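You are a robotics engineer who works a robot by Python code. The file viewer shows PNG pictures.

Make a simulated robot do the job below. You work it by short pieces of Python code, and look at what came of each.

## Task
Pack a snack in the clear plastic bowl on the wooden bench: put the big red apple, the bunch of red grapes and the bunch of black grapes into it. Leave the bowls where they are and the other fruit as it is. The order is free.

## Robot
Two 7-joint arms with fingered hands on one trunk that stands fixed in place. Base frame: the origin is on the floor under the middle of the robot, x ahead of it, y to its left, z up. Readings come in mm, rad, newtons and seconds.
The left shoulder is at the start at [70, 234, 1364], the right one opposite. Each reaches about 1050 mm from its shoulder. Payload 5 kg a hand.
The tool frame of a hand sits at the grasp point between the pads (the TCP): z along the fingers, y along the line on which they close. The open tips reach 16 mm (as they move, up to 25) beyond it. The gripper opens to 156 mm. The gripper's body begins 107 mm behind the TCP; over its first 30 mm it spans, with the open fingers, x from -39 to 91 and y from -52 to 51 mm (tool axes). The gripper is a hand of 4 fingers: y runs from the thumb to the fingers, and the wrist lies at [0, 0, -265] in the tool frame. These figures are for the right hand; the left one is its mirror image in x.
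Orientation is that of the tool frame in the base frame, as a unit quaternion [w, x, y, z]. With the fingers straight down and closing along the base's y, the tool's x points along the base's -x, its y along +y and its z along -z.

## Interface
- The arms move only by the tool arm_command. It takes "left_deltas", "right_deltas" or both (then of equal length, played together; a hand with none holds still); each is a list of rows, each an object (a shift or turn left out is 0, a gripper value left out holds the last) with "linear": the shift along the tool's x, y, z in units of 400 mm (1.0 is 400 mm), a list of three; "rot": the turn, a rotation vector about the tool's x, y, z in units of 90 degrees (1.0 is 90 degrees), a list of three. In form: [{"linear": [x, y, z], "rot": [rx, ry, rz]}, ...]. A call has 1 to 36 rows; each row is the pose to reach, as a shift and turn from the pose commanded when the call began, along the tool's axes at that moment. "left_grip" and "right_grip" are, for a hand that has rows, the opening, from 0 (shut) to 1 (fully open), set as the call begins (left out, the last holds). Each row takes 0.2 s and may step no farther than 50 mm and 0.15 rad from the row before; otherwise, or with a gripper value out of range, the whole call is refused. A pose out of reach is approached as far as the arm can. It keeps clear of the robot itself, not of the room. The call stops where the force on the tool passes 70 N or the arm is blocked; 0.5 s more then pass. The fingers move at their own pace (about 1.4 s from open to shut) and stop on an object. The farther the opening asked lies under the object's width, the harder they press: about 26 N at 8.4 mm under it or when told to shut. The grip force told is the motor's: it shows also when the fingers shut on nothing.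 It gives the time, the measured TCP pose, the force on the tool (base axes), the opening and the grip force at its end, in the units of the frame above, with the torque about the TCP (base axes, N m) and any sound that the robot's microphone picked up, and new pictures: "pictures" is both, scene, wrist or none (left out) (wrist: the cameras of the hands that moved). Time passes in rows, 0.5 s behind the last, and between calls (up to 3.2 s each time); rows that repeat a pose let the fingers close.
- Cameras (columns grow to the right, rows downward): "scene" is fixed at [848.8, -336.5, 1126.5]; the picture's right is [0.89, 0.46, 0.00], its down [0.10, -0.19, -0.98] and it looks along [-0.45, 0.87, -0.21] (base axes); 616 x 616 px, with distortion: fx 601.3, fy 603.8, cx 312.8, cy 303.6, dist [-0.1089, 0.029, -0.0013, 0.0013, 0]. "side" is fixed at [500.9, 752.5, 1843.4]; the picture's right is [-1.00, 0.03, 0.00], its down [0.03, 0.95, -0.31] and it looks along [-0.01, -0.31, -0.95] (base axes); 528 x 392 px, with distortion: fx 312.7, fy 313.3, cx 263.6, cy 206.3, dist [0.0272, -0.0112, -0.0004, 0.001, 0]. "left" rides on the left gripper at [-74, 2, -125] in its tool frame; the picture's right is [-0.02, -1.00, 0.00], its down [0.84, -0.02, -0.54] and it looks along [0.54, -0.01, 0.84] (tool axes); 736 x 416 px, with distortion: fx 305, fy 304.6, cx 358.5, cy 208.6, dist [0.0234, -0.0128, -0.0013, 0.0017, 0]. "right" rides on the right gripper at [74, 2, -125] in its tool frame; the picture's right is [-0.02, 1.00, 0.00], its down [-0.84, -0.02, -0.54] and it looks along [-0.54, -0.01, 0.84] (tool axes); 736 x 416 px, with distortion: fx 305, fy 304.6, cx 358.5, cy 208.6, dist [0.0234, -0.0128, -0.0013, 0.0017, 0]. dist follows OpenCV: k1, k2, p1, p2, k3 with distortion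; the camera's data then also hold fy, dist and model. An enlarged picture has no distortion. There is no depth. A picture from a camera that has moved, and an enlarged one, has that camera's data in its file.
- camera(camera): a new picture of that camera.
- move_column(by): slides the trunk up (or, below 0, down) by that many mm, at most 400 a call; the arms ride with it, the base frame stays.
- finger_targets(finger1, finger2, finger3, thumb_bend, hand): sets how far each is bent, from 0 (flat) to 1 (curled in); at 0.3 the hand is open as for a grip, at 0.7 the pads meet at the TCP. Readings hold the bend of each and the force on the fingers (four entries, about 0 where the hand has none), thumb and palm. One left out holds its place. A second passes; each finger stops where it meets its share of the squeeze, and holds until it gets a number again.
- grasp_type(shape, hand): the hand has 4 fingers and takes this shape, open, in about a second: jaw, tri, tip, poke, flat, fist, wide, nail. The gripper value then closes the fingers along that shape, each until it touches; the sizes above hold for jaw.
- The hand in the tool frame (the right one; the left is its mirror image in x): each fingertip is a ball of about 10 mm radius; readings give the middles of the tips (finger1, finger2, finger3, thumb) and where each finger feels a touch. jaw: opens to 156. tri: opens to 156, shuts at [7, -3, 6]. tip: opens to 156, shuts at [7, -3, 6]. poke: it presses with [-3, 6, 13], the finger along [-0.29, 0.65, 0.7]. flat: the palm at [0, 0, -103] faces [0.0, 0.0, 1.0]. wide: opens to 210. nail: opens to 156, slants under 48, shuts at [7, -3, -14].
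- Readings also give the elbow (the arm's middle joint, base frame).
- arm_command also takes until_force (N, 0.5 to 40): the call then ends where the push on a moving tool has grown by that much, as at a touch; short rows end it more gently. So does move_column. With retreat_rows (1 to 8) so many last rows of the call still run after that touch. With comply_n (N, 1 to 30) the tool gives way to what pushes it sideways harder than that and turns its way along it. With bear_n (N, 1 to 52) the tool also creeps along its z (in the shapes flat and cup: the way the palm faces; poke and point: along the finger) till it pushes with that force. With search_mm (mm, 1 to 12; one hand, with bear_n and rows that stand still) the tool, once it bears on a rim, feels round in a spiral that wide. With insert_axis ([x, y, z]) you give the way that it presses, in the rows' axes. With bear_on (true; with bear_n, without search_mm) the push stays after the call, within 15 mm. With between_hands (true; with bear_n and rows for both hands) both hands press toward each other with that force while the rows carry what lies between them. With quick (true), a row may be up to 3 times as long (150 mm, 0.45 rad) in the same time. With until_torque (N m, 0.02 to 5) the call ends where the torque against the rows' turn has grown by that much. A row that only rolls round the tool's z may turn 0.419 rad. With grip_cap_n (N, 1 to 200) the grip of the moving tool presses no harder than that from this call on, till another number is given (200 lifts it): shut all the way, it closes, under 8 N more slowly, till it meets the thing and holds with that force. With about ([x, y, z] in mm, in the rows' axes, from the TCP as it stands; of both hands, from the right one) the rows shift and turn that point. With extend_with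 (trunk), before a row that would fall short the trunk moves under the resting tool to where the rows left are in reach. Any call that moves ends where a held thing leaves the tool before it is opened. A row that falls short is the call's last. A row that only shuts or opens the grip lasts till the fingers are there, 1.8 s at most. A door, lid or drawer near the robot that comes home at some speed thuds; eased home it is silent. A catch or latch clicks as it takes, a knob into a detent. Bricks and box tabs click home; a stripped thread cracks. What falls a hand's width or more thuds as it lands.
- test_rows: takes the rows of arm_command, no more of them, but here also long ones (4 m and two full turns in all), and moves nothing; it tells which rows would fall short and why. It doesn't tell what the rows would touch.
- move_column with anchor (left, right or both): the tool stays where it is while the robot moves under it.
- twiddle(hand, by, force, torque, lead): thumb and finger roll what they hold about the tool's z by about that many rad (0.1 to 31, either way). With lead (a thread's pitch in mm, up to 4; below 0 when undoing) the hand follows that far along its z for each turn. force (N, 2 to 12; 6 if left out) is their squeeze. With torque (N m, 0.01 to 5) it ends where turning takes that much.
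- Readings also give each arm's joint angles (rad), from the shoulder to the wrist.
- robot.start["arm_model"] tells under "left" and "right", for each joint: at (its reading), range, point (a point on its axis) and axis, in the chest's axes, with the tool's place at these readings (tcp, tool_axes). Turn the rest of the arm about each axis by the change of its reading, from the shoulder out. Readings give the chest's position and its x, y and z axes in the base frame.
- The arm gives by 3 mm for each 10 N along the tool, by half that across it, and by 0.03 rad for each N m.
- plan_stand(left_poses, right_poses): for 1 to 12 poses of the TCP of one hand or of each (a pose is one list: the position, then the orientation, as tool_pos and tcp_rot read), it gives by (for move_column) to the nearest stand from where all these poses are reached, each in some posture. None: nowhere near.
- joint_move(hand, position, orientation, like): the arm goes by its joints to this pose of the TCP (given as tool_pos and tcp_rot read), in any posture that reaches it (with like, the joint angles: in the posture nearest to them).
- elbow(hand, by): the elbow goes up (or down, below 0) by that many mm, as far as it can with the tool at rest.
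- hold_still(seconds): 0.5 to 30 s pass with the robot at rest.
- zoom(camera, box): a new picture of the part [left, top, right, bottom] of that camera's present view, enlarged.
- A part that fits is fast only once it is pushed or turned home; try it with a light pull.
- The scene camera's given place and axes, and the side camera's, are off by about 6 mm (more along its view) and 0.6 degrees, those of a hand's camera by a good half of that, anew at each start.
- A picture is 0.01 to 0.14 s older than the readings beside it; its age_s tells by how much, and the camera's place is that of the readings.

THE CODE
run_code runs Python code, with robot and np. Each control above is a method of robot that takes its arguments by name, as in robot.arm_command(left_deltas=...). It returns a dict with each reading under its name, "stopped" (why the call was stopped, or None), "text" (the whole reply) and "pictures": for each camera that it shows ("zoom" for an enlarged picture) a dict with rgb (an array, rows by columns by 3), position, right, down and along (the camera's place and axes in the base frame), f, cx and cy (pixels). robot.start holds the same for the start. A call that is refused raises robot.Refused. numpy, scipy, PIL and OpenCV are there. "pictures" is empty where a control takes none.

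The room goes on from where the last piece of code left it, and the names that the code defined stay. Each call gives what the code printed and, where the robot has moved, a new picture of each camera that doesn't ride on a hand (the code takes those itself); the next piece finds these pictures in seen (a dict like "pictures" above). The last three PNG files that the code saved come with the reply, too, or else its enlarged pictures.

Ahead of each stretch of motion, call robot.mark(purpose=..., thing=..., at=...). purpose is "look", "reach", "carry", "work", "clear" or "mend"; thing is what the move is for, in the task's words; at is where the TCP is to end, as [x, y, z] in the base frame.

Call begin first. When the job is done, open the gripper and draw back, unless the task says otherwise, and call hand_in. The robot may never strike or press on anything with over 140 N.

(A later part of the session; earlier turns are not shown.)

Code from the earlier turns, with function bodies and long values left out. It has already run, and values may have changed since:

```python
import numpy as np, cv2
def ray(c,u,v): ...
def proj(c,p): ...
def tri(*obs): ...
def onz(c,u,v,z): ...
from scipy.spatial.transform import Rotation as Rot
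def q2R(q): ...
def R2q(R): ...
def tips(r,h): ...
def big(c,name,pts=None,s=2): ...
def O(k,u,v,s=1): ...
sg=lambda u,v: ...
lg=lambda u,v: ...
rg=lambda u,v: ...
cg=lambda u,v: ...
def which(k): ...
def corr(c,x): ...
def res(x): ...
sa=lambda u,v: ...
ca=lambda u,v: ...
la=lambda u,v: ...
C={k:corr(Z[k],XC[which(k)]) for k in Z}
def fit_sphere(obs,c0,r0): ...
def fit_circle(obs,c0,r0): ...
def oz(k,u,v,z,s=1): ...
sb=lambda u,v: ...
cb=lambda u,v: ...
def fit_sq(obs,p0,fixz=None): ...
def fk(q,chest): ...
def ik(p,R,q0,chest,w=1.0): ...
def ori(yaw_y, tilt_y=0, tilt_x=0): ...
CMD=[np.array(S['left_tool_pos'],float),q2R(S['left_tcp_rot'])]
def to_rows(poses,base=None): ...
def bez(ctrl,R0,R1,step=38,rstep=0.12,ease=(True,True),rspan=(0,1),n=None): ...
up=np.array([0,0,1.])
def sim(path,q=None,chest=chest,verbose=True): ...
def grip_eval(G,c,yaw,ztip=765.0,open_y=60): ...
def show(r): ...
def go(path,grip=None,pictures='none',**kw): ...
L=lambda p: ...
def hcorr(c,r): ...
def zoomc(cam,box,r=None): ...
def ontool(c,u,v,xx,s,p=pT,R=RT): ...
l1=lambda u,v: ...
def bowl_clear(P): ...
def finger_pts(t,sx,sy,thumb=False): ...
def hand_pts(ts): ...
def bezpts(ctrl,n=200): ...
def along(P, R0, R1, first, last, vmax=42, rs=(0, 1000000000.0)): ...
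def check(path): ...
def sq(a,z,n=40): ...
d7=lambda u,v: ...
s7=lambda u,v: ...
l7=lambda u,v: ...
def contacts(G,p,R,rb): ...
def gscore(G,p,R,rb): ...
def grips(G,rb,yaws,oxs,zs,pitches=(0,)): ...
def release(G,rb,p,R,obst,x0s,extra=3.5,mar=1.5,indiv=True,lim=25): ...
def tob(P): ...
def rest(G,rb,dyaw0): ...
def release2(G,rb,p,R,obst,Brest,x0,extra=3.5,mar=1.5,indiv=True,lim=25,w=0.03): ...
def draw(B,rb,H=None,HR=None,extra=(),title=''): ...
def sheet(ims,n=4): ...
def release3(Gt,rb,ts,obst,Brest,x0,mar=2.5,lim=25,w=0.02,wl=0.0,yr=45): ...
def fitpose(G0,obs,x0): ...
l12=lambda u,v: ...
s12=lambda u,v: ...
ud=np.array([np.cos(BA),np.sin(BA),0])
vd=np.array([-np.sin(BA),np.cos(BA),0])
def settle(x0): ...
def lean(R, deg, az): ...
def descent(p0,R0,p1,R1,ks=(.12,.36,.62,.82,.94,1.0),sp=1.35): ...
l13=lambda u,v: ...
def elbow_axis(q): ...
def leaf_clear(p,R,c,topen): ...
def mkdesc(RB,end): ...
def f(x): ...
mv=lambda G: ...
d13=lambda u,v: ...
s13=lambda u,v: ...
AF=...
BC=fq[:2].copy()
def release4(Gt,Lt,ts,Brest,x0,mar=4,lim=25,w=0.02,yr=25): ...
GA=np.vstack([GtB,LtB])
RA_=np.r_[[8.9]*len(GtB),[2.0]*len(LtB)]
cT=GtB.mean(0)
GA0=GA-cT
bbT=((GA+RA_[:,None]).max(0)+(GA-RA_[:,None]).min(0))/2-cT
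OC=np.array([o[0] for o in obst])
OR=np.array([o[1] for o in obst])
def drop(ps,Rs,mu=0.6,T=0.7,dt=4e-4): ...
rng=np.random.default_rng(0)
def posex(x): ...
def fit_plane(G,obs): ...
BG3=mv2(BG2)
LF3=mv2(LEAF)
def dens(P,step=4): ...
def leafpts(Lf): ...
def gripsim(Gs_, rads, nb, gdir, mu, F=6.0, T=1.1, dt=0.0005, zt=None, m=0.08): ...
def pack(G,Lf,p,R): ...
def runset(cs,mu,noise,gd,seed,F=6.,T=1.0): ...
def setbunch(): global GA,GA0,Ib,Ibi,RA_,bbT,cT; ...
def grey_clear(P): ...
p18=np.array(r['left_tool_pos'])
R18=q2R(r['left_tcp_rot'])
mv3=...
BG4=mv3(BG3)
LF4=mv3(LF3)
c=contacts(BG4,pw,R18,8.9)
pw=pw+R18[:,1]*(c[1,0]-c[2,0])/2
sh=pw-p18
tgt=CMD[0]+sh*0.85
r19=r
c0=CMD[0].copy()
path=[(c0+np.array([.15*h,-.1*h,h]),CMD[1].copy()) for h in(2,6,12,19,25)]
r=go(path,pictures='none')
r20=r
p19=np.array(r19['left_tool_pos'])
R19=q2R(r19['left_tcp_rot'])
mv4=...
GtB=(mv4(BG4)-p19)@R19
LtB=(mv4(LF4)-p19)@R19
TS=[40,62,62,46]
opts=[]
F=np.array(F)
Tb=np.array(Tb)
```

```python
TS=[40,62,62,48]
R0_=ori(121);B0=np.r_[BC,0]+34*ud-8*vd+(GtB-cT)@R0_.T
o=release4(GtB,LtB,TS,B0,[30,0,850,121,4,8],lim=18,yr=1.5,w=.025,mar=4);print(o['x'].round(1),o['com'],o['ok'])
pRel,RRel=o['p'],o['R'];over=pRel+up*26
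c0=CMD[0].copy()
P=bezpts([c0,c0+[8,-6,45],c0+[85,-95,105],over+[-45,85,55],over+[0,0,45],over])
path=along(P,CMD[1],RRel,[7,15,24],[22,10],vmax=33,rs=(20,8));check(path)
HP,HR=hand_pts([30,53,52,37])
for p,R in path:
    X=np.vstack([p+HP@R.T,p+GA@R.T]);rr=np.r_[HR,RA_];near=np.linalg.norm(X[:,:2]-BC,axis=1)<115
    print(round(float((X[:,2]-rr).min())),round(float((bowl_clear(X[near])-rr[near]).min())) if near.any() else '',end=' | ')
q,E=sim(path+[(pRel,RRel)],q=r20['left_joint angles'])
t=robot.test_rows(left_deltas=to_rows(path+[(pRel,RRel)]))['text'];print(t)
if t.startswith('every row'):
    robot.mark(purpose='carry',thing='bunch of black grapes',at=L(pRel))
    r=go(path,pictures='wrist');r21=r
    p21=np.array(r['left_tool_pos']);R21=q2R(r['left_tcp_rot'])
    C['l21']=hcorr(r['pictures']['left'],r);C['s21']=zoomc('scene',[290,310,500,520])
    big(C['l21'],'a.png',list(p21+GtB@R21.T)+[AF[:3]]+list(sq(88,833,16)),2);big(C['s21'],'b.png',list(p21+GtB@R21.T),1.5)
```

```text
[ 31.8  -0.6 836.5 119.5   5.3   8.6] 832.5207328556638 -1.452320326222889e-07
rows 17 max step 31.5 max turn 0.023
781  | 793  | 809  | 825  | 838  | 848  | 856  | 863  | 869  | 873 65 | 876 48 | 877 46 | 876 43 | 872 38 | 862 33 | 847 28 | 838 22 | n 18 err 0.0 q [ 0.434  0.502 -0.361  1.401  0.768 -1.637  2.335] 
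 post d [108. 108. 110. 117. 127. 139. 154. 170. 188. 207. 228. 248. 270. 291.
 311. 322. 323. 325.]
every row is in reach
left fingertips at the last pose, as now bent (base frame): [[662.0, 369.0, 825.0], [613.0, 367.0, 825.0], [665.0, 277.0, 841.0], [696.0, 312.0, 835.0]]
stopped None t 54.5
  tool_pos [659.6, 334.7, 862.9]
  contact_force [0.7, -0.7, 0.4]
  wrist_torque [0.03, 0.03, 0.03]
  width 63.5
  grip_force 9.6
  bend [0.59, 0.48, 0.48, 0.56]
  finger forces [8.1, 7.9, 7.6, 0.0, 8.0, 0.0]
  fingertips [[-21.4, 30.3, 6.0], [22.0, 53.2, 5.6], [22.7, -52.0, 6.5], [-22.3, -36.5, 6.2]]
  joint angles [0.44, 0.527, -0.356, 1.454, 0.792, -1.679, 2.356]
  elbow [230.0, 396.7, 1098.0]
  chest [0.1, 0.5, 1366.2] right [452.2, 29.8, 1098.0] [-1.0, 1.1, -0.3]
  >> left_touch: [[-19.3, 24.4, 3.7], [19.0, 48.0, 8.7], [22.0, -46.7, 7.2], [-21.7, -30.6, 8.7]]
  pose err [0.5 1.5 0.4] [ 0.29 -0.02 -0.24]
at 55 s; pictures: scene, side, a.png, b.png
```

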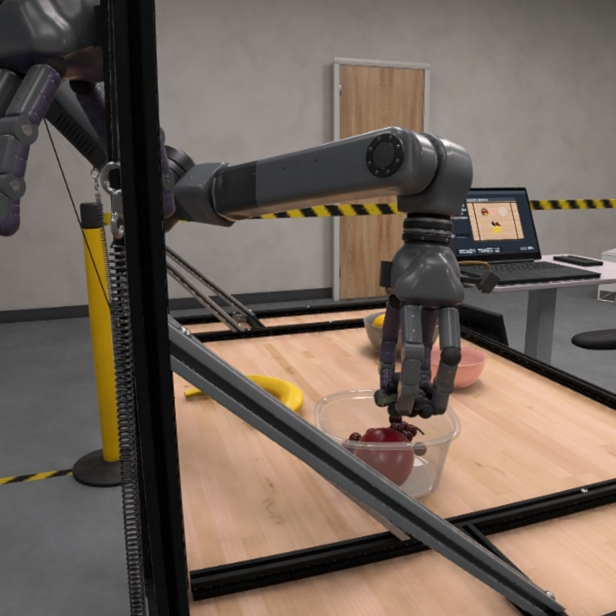

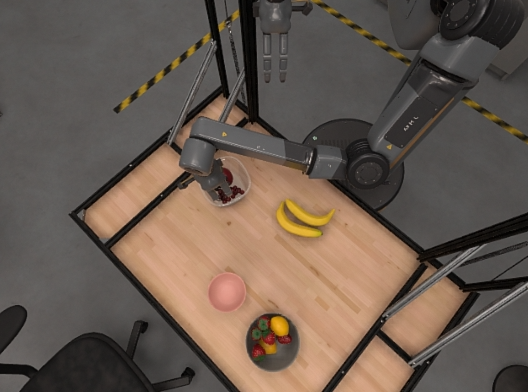

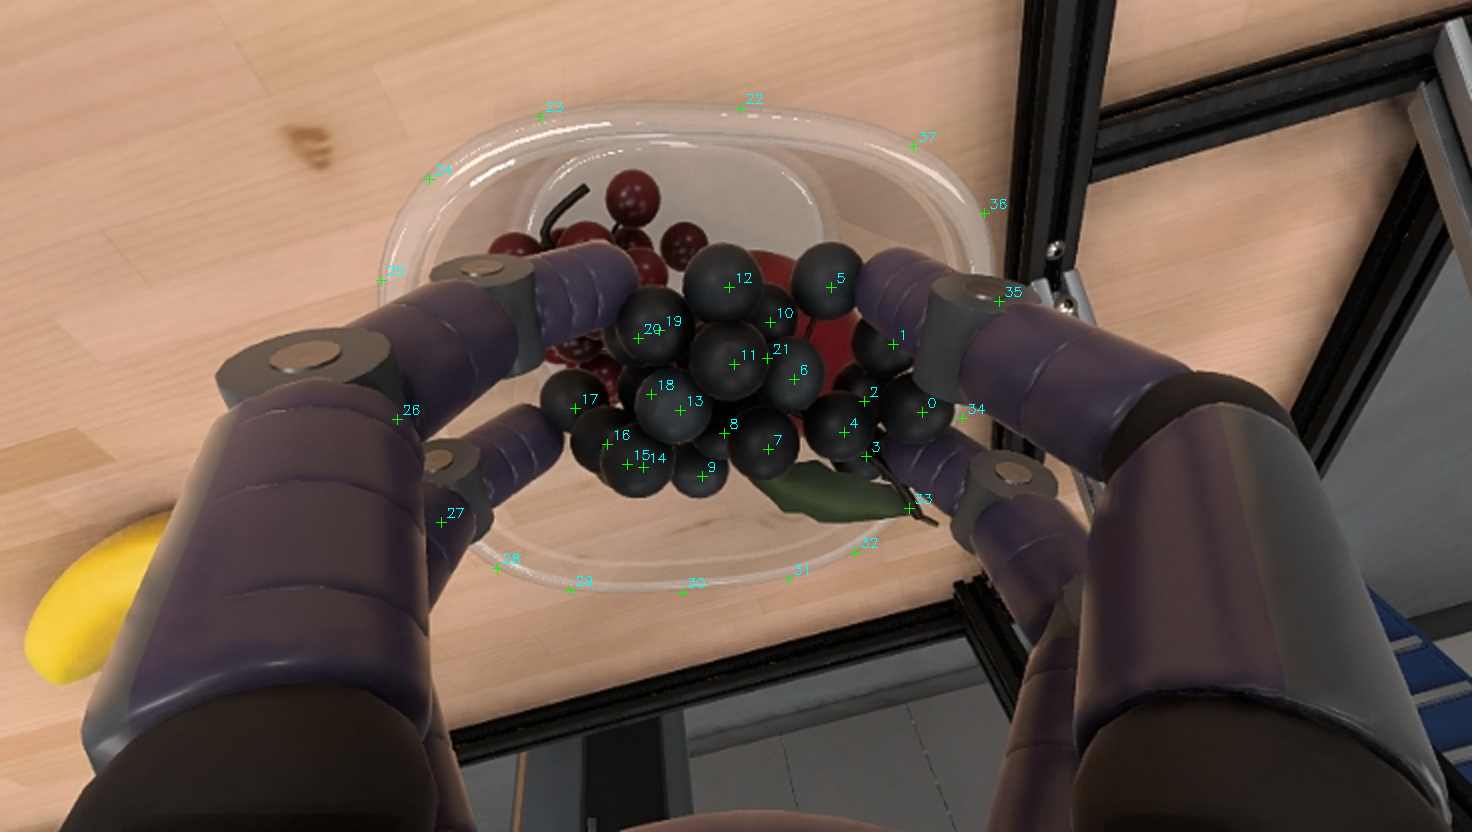

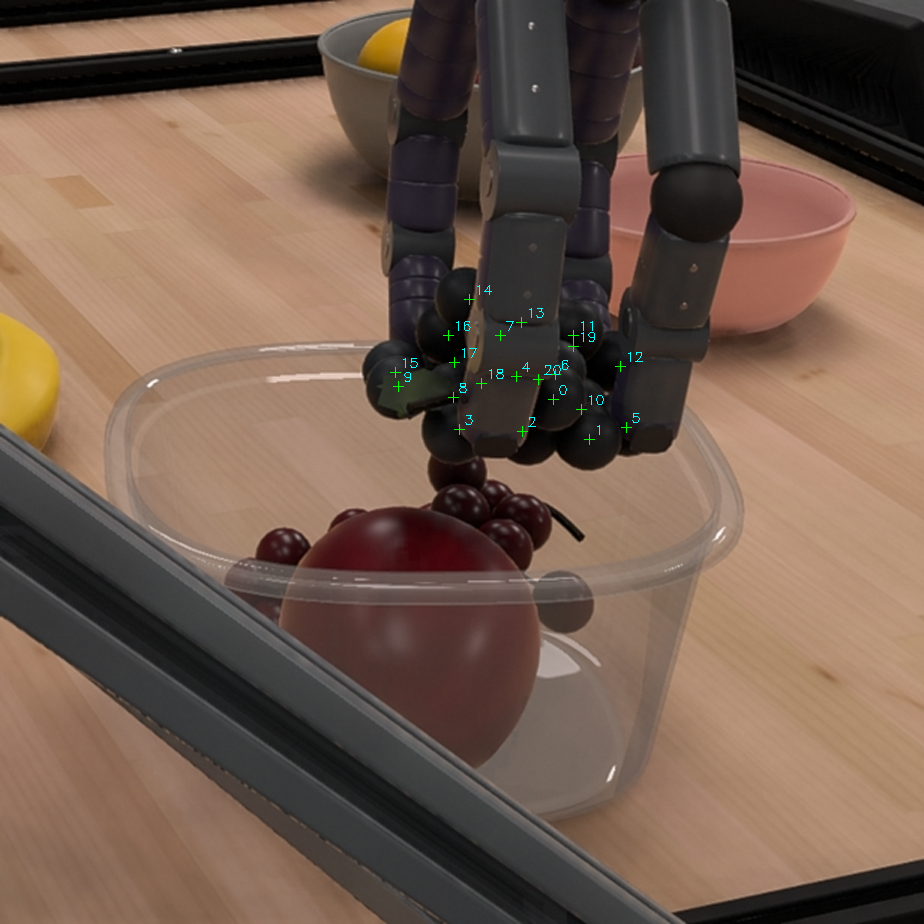

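```python
c0=CMD[0].copy();end=c0+(pRel-p21)-1.0*up
path=[(c0+(end-c0)*k,CMD[1].copy()) for k in(.18,.38,.58,.76,.9,1.0)]
r=go(path,until_force=2.0,pictures='wrist');r22=r
p22=np.array(r['left_tool_pos']);R22=q2R(r['left_tcp_rot']);print(L(p22-pRel))
HP,HR=hand_pts(TS);H=p22+HP@R22.T;print('open fingers: wall',(bowl_clear(H)-HR).reshape(-1)[:72].reshape(4,18).min(1).round(1),'fruit',((np.linalg.norm(H[:,None]-OC,axis=2)-OR).min(1)-HR)[:72].reshape(4,18).min(1).round(1))
C['l22']=hcorr(r['pictures']['left'],r);C['s22']=zoomc('scene',[300,340,490,530])
big(C['l22'],'a.png',None,2);big(C['s22'],'b.png',None,1.5)
```

```text
stopped None t 56.1
  tool_pos [659.4, 331.4, 835.9]
  contact_force [1.1, -0.7, 0.0]
  wrist_torque [-0.01, 0.02, 0.02]
  width 63.5
  grip_force 10.0
  bend [0.59, 0.48, 0.48, 0.56]
  finger forces [7.8, 8.0, 7.6, 0.0, 8.2, 0.0]
  fingertips [[-21.4, 30.3, 6.0], [22.0, 53.2, 5.6], [22.7, -52.0, 6.5], [-22.1, -38.1, 6.5]]
  joint angles [0.426, 0.511, -0.37, 1.412, 0.775, -1.63, 2.339]
  elbow [227.1, 394.7, 1094.4]
  chest [0.3, 0.5, 1366.2] right [452.3, 29.8, 1098.0] [0.3, -0.4, -0.3]
  >> left_touch: [[-18.8, 24.4, 4.0], [19.6, 47.8, 8.8], [21.6, -47.5, 7.1], [-21.7, -31.6, 9.3]]
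  pose err [ 0.9 -0.3  0.7] [ 0.04  0.04 -0.24]
[0.3, -1.8, -0.6]
open fingers: wall [4.9 6.1 6.3 3.2] fruit [ 7.3  3.3 17.2 30.5]
at 56 s; pictures: scene, side, a.png, b.png
```

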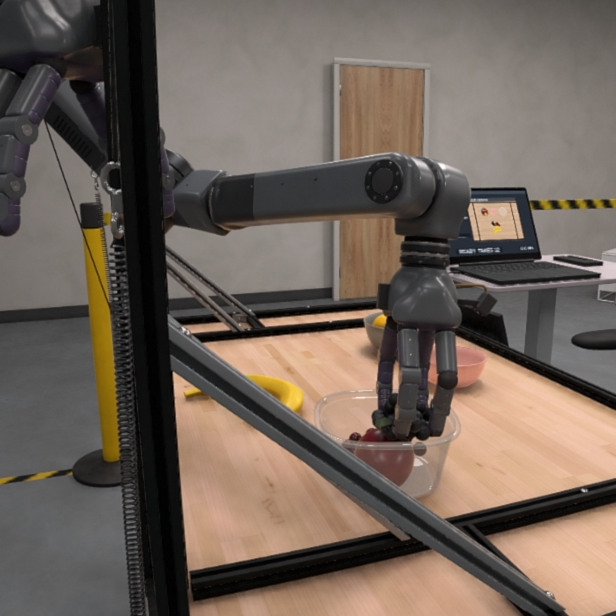

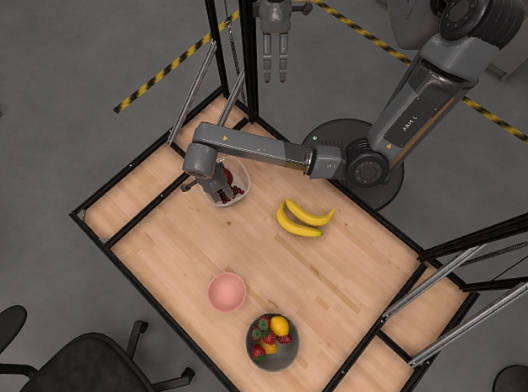

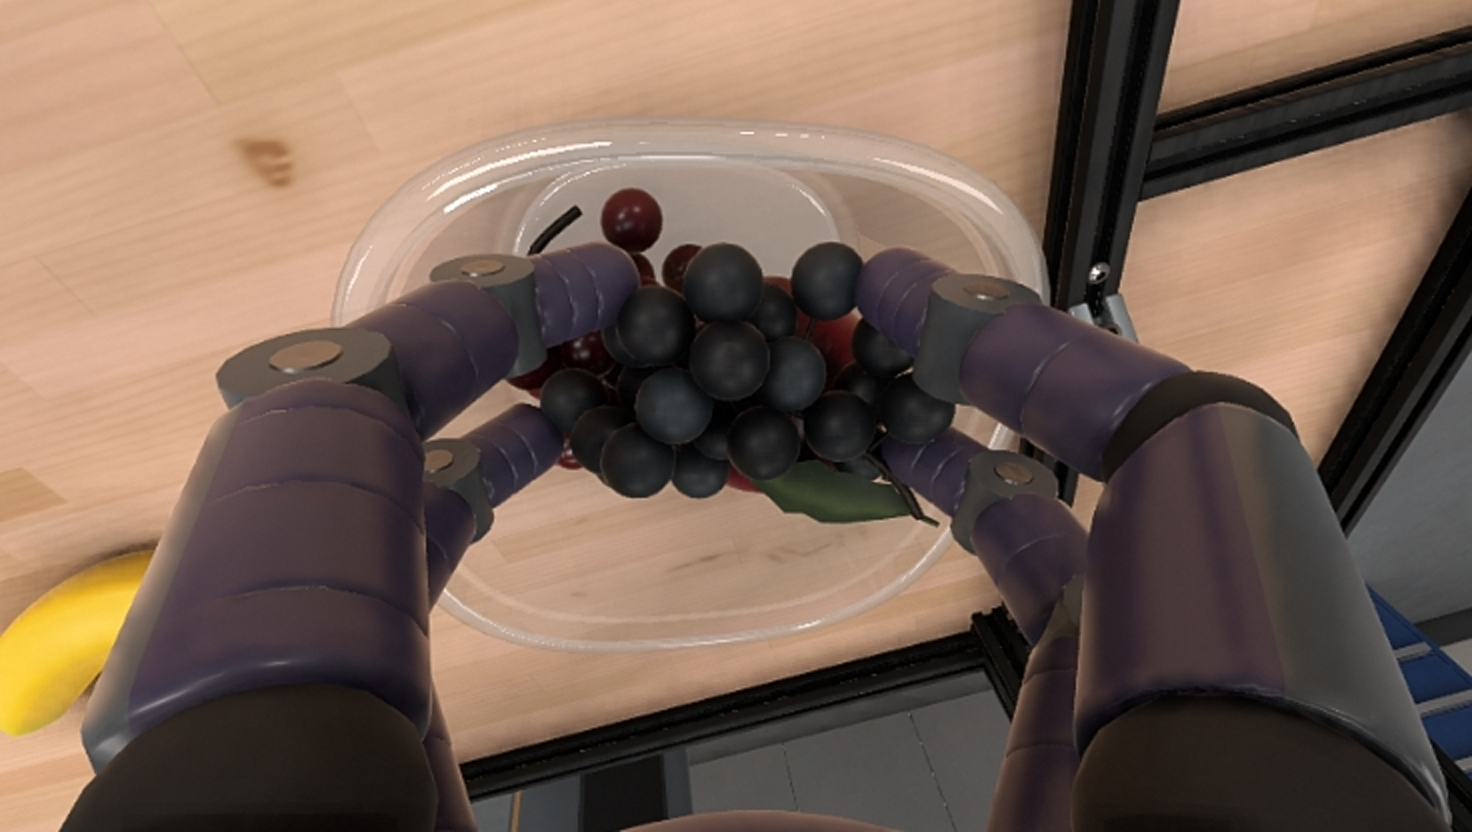

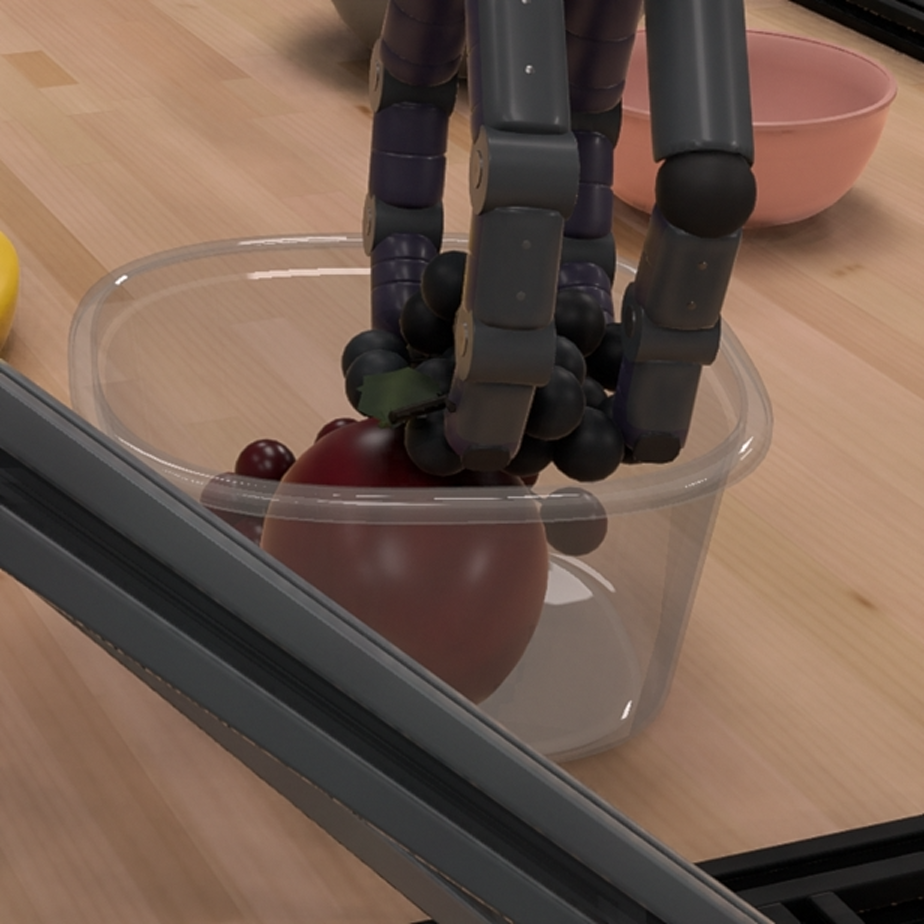

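```python
robot.mark(purpose='clear',thing='bunch of black grapes',at=L(p22+np.array([-10,25,90])))
r=robot.finger_targets(hand='left',finger1=0.54,finger2=0.435,finger3=0.425,thumb_bend=0.512);show(r);r23=r
print([l for l in r['text'].split('\n') if not l.startswith(('left_','right_'))])
C['l23']=hcorr(robot.camera(camera='left')['pictures']['left'],r);C['s23']=zoomc('scene',[300,340,490,530])
big(C['l23'],'a.png',None,2);big(C['s23'],'b.png',None,1.5)
```

```text
stopped None t 57.4
  tool_pos [659.2, 331.4, 836.0]
  contact_force [0.3, -1.0, 1.0]
  wrist_torque [0.01, 0.03, -0.02]
  width 72.1
  grip_force 0.3
  bend [0.54, 0.43, 0.42, 0.51]
  finger forces [0.6, 0.1, 0.0, 0.1, 0.1, 0.0]
  fingertips [[-22.0, 39.1, 6.1], [22.1, 62.2, 5.3], [22.1, -62.5, 6.6], [-21.9, -47.0, 5.7]]
  joint angles [0.426, 0.511, -0.37, 1.412, 0.775, -1.63, 2.339]
  elbow [227.1, 394.7, 1094.4]
  chest [0.2, 0.4, 1366.2] right [452.2, 29.7, 1098.0] [0.1, -0.3, 0.1]
  >> left_touch: [[-27.7, 65.2, -10.4], -, -, -]
['time_s: 57.4', 'trunk travel left (down, up): [-751.0, 189.0]', 'chest position: [0.2, 0.4, 1366.2]', 'chest axes: [[1.0, 0.0, -0.0002], [0.0, 1.0, 0.0], [0.0002, 0.0, 1.0]]']
at 57 s; pictures: scene, side, a.png, b.png
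```

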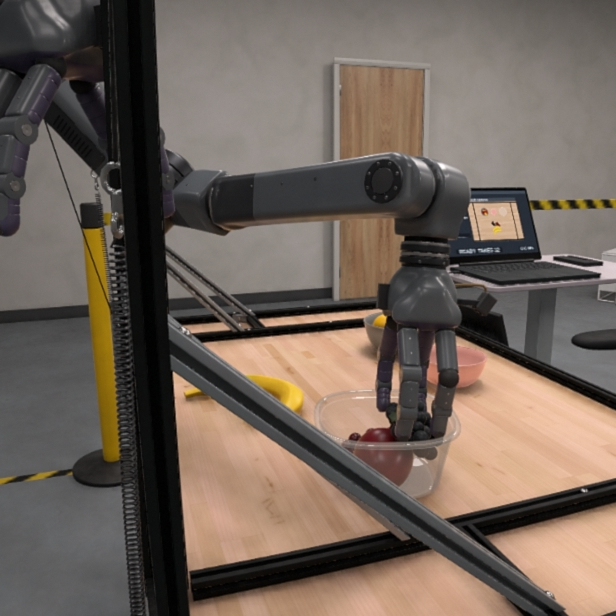

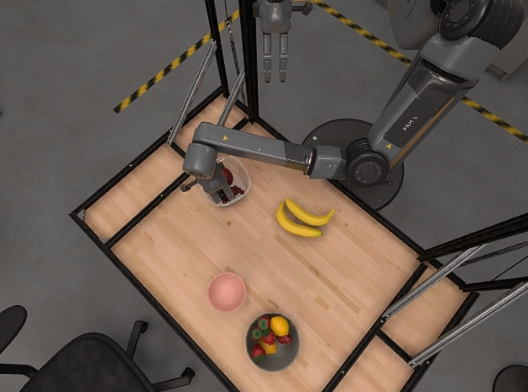

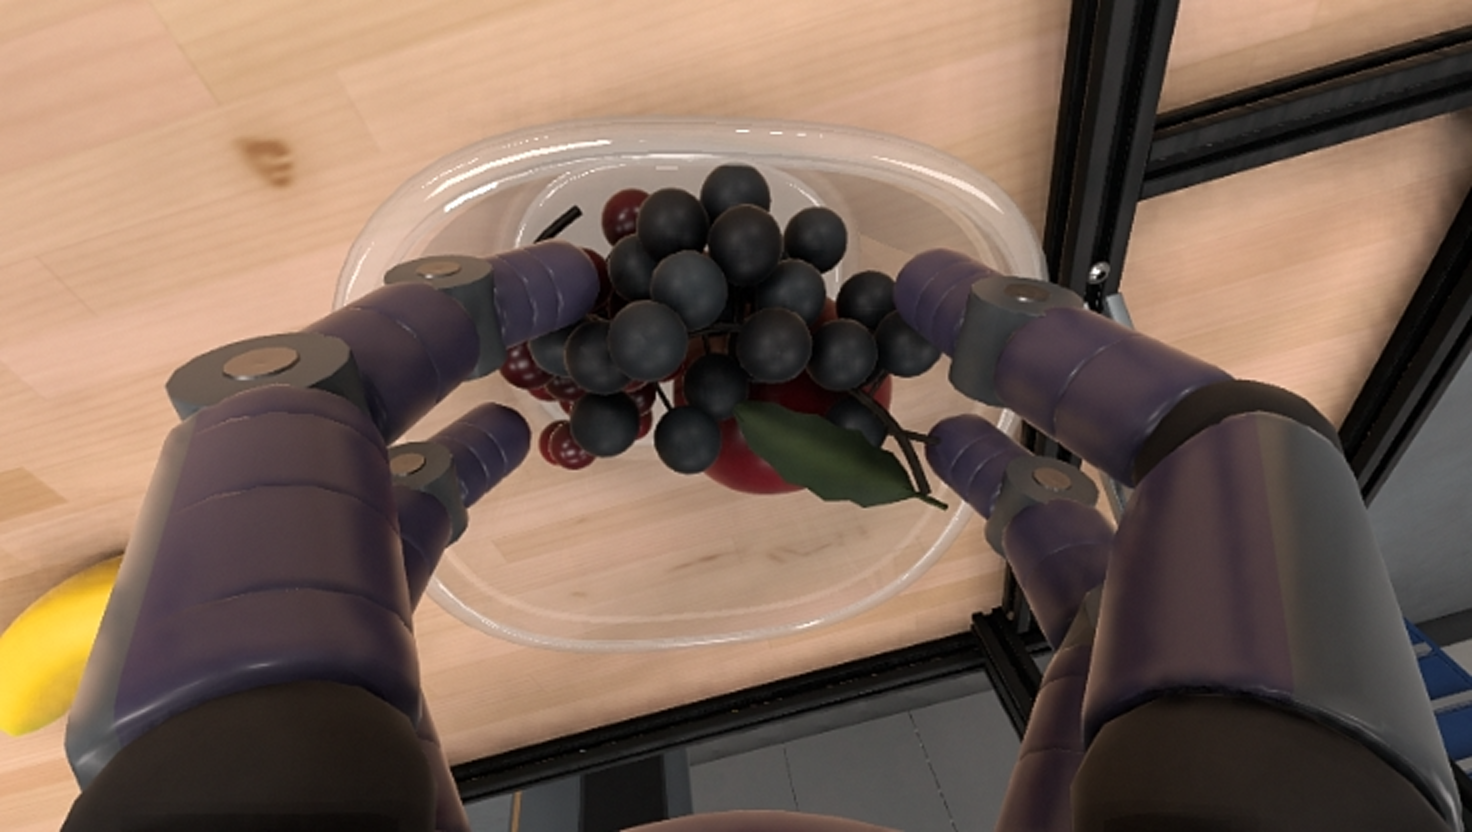

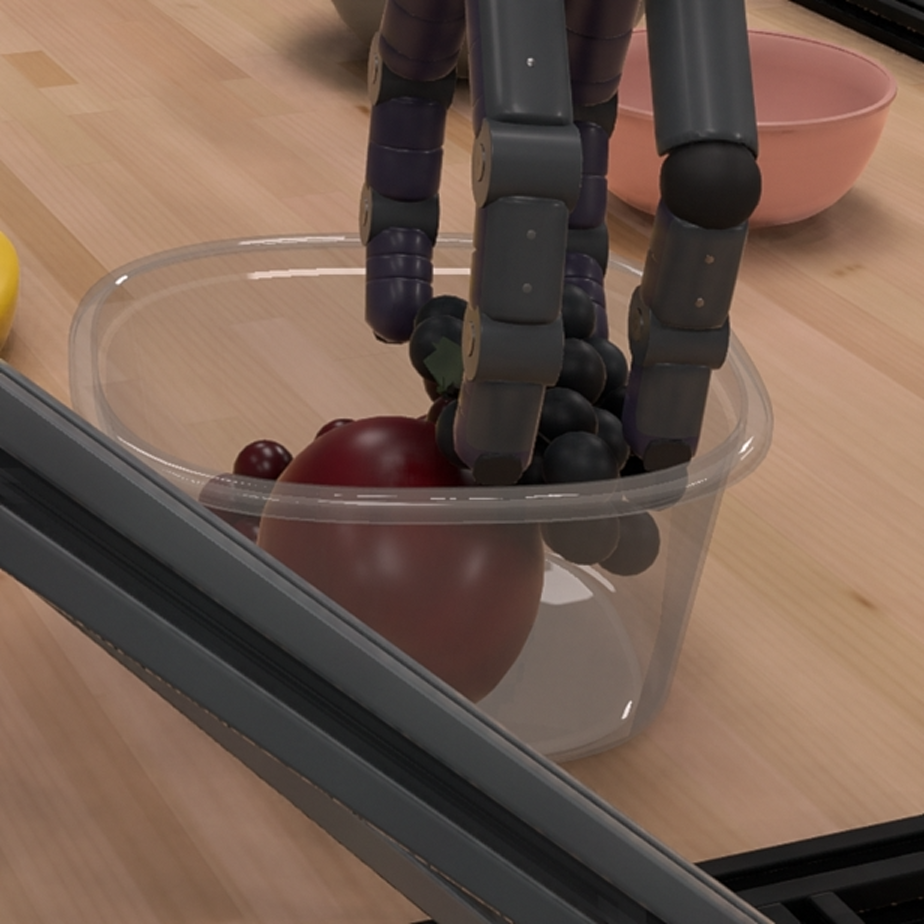

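```python
C['l24']=zoomc('left',[250,60,530,280],r23);C['s24']=zoomc('scene',[370,385,470,485])
big(C['l24'],'b.png',None,2);big(C['s24'],'c.png',None,1.5)
ob={12:(735,198),19:(672,222),11:(744,243),5:(815,239),20:(638,268),13:(688,289),6:(790,292),1:(868,302),14:(648,340),16:(600,357),7:(773,345),4:(841,354),0:(907,343),8:(716,384),15:(605,423),9:(687,438),3:(855,425)}
os_={0:(582,468),1:(582,527),5:(627,542),4:(568,422),9:(441,345)}
Gk=BG4-BG4.mean(0)
BB,xb,e=fitpose(Gk,[(C['l23'],2,ob),(C['s23'],1.5,os_)],[665,330,820,0,.6,.2]);print(xb,e,tob(BB.mean(0)),'top',BB[:,2].max()+8.9,'low',BB[:,2].min()-8.9)
LL=xb[:3]+(LF4-BG4.mean(0))@Rot.from_rotvec(xb[3:]).as_matrix().T
p23=np.array(r23['left_tool_pos']);R23=q2R(r23['left_tcp_rot'])
print('stem tips in tool',((LL[[10,11,0]]-p23)@R23).round(1))
HP,HR=hand_pts([39,62,62.5,47]);LDn=leafpts(LL)
for nm,dv in(('up',up),('tool',-R23[:,2]),('up+out',up-.15*R23[:,1]),('up+x',up-.15*R23[:,0])):
    print(nm,[(round(float((np.linalg.norm((p23+h*dv+HP@R23.T)[:,None]-BB,axis=2)-8.9-HR[:,None]).min())),round(float((np.linalg.norm((p23+h*dv+HP@R23.T)[:,None]-LDn,axis=2)-1.2-HR[:,None]).min())),round(float((bowl_clear(p23+h*dv+HP@R23.T)-HR).min()))) for h in(0,4,8,12,18,26,36)])
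big(C['l23'],'a.png',list(BB)+list(LL[[10,11]]),2)
```

```text
[668.499 331.814 819.571  -0.283   0.65    0.039] 3.8813082297041888 [[ 39.767  -5.84  819.571]] top 845.9597059348156 low 788.5840872502421
stem tips in tool [[ 17.7 -58.    3.2]
 [ 33.2 -58.8  -4.1]
 [ 28.4 -51.6  -4.6]]
up [(-2, -5, 4), (-3, -5, 5), (-3, -3, 7), (-2, 0, 9), (0, 2, 14), (3, 8, 19), (9, 16, 25)]
tool [(-2, -5, 4), (-2, -5, 5), (-2, -4, 7), (-1, -1, 9), (3, 3, 12), (7, 8, 15), (13, 17, 21)]
up+out [(-2, -5, 4), (-3, -4, 5), (-4, -2, 6), (-3, 1, 8), (-2, 4, 13), (0, 10, 20), (7, 19, 28)]
up+x [(-2, -5, 4), (-3, -5, 5), (-2, -3, 6), (-1, 0, 8), (1, 4, 12), (4, 10, 17), (11, 18, 22)]
at 57 s; pictures: b.png, c.png, a.png
```

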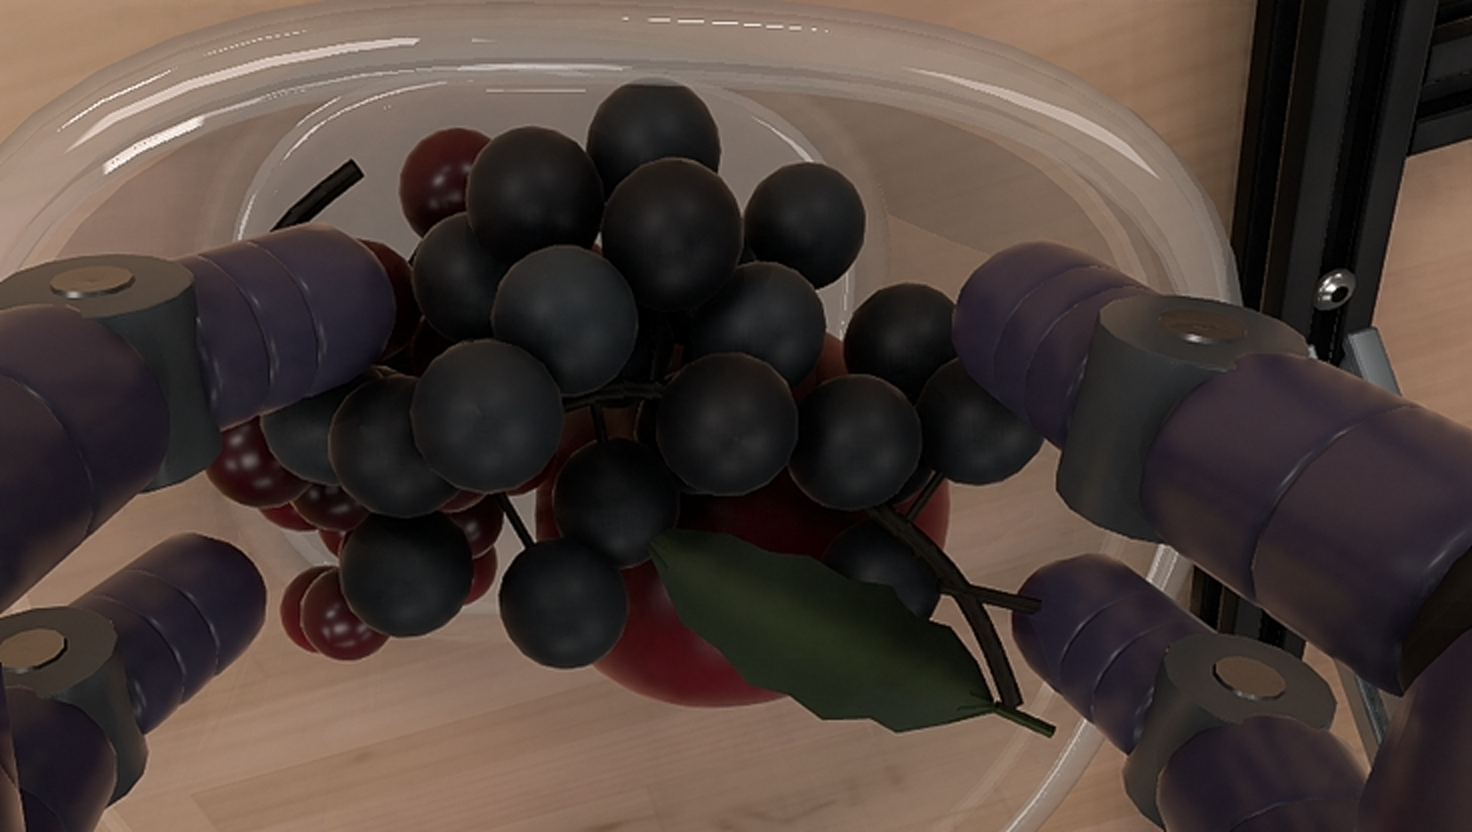

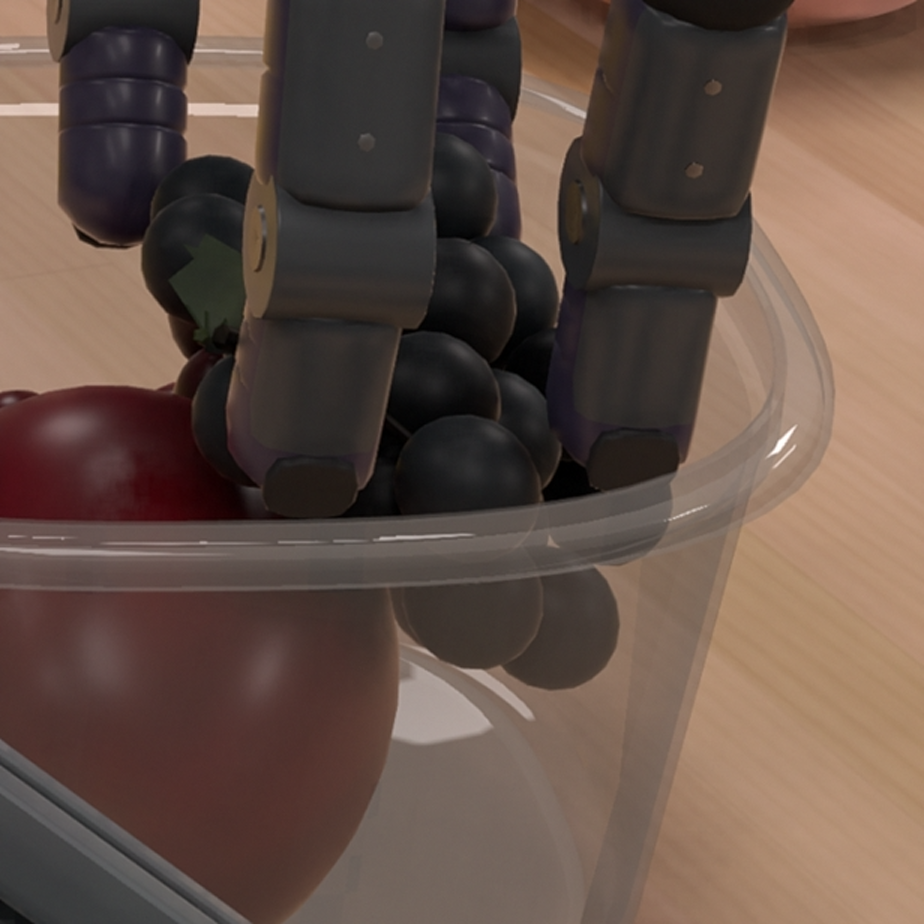

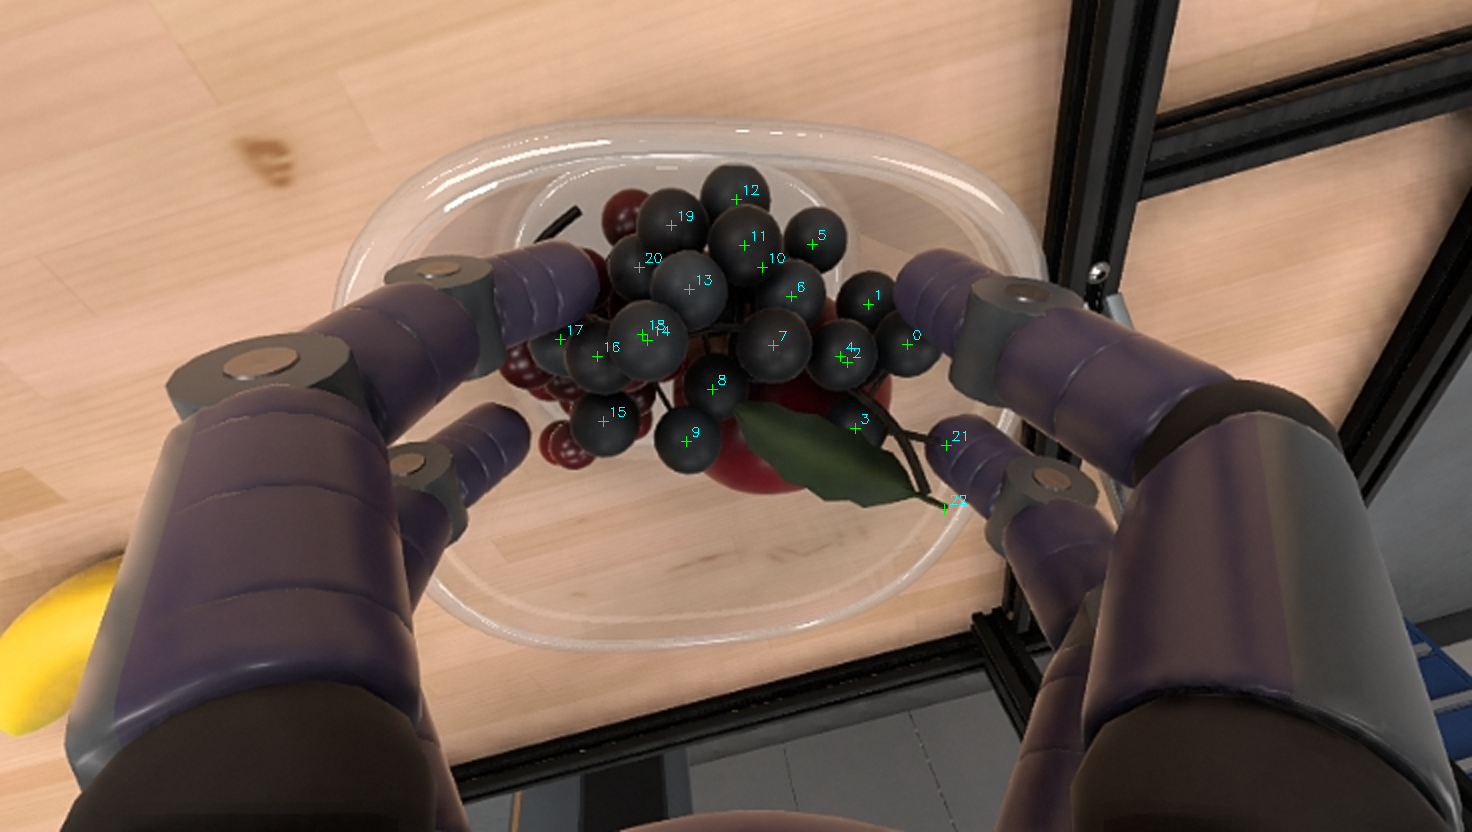

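```python
fin=np.array([570,405,975.]);Rfin=ori(112)
c0=CMD[0].copy();dv=-CMD[1][:,2]
path1=[(c0+h*dv,CMD[1].copy()) for h in(3,9,19,33,48,60)]
a1=path1[-1][0]
P=bezpts([a1,a1+dv*50,fin+[30,-25,-5],fin])
path2=along(P,CMD[1],Rfin,[14,24],[20,9],vmax=32,rs=(0,0))
q,E=sim(path1+path2,q=r23['left_joint angles'])
robot.mark(purpose='clear',thing='bunch of black grapes',at=L(fin))
r=go(path1)
if not r['stopped']:
    r=go(path2,grip=1.0,pictures='wrist');r25=r
    print([l for l in r['text'].split('\n') if not l.startswith(('left_','right_'))])
    C['s25']=zoomc('scene',[310,365,470,525]);C['d25']=zoomc('side',[190,148,258,214]);C['l25']=hcorr(r['pictures']['left'],r)
    big(C['s25'],'a.png',None,1.5);big(C['d25'],'b.png',None,2.5);big(C['l25'],'c.png',None,2)
```

```text
n 13 err 0.0 q [ 0.23   0.748 -0.175  1.908  0.826 -1.917  2.331] 
 post d [324. 323. 322. 321. 320. 319. 318. 309. 292. 273. 251. 234. 226.]
stopped None t 59.0
  tool_pos [657.9, 343.7, 894.9]
  contact_force [-0.4, 0.9, -0.2]
  wrist_torque [0.01, 0.02, 0.0]
  width 72.6
  grip_force 0.1
  bend [0.54, 0.43, 0.42, 0.51]
  finger forces [0.1, 0.0, 0.1, 0.0, 0.0, 0.0]
  fingertips [[-21.8, 41.0, 5.5], [22.1, 62.2, 5.3], [22.1, -62.5, 6.6], [-21.9, -47.0, 5.7]]
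  joint angles [0.447, 0.552, -0.328, 1.511, 0.815, -1.742, 2.372]
  elbow [230.3, 408.9, 1103.8]
  chest [0.1, 0.6, 1365.8] right [452.1, 29.8, 1097.9] [0.1, -0.5, -1.0]
  pose err [-1.   1.5  0.7] [ 0.18 -0.05 -0.24]
stopped None t 60.9
  tool_pos [570.1, 406.3, 977.2]
  contact_force [-0.1, 0.5, -0.6]
  wrist_torque [-0.02, 0.01, -0.01]
  width 155.0
  grip_force 0.0
  bend [0.3, 0.3, 0.3, 0.3]
  finger forces [0.0, 0.0, 0.0, 0.0, 0.0, 0.0]
  fingertips [[-21.3, 88.2, 6.1], [21.3, 87.7, 6.3], [22.2, -88.8, 5.7], [-22.5, -88.6, 6.2]]
  joint angles [0.25, 0.916, -0.274, 1.932, 0.979, -1.806, 2.419]
  elbow [153.4, 507.4, 1159.5]
  chest [0.2, 0.5, 1364.8] right [452.2, 30.0, 1097.9] [-0.2, 0.3, -0.2]
  pose err [0.1 1.3 2.2] [ 0.02 -0.11  0.01]
['time_s: 60.9', "left joints allow a turn about the tool's z of: [5.411, -0.698]", 'trunk travel left (down, up): [-751.0, 189.0]', 'chest position: [0.2, 0.5, 1364.8]', 'chest axes: [[1.0, -0.0001, -0.0002], [0.0001, 1.0, -0.0003], [0.0002, 0.0003, 1.0]]']
at 61 s; pictures: scene, side, a.png, b.png, c.png
```

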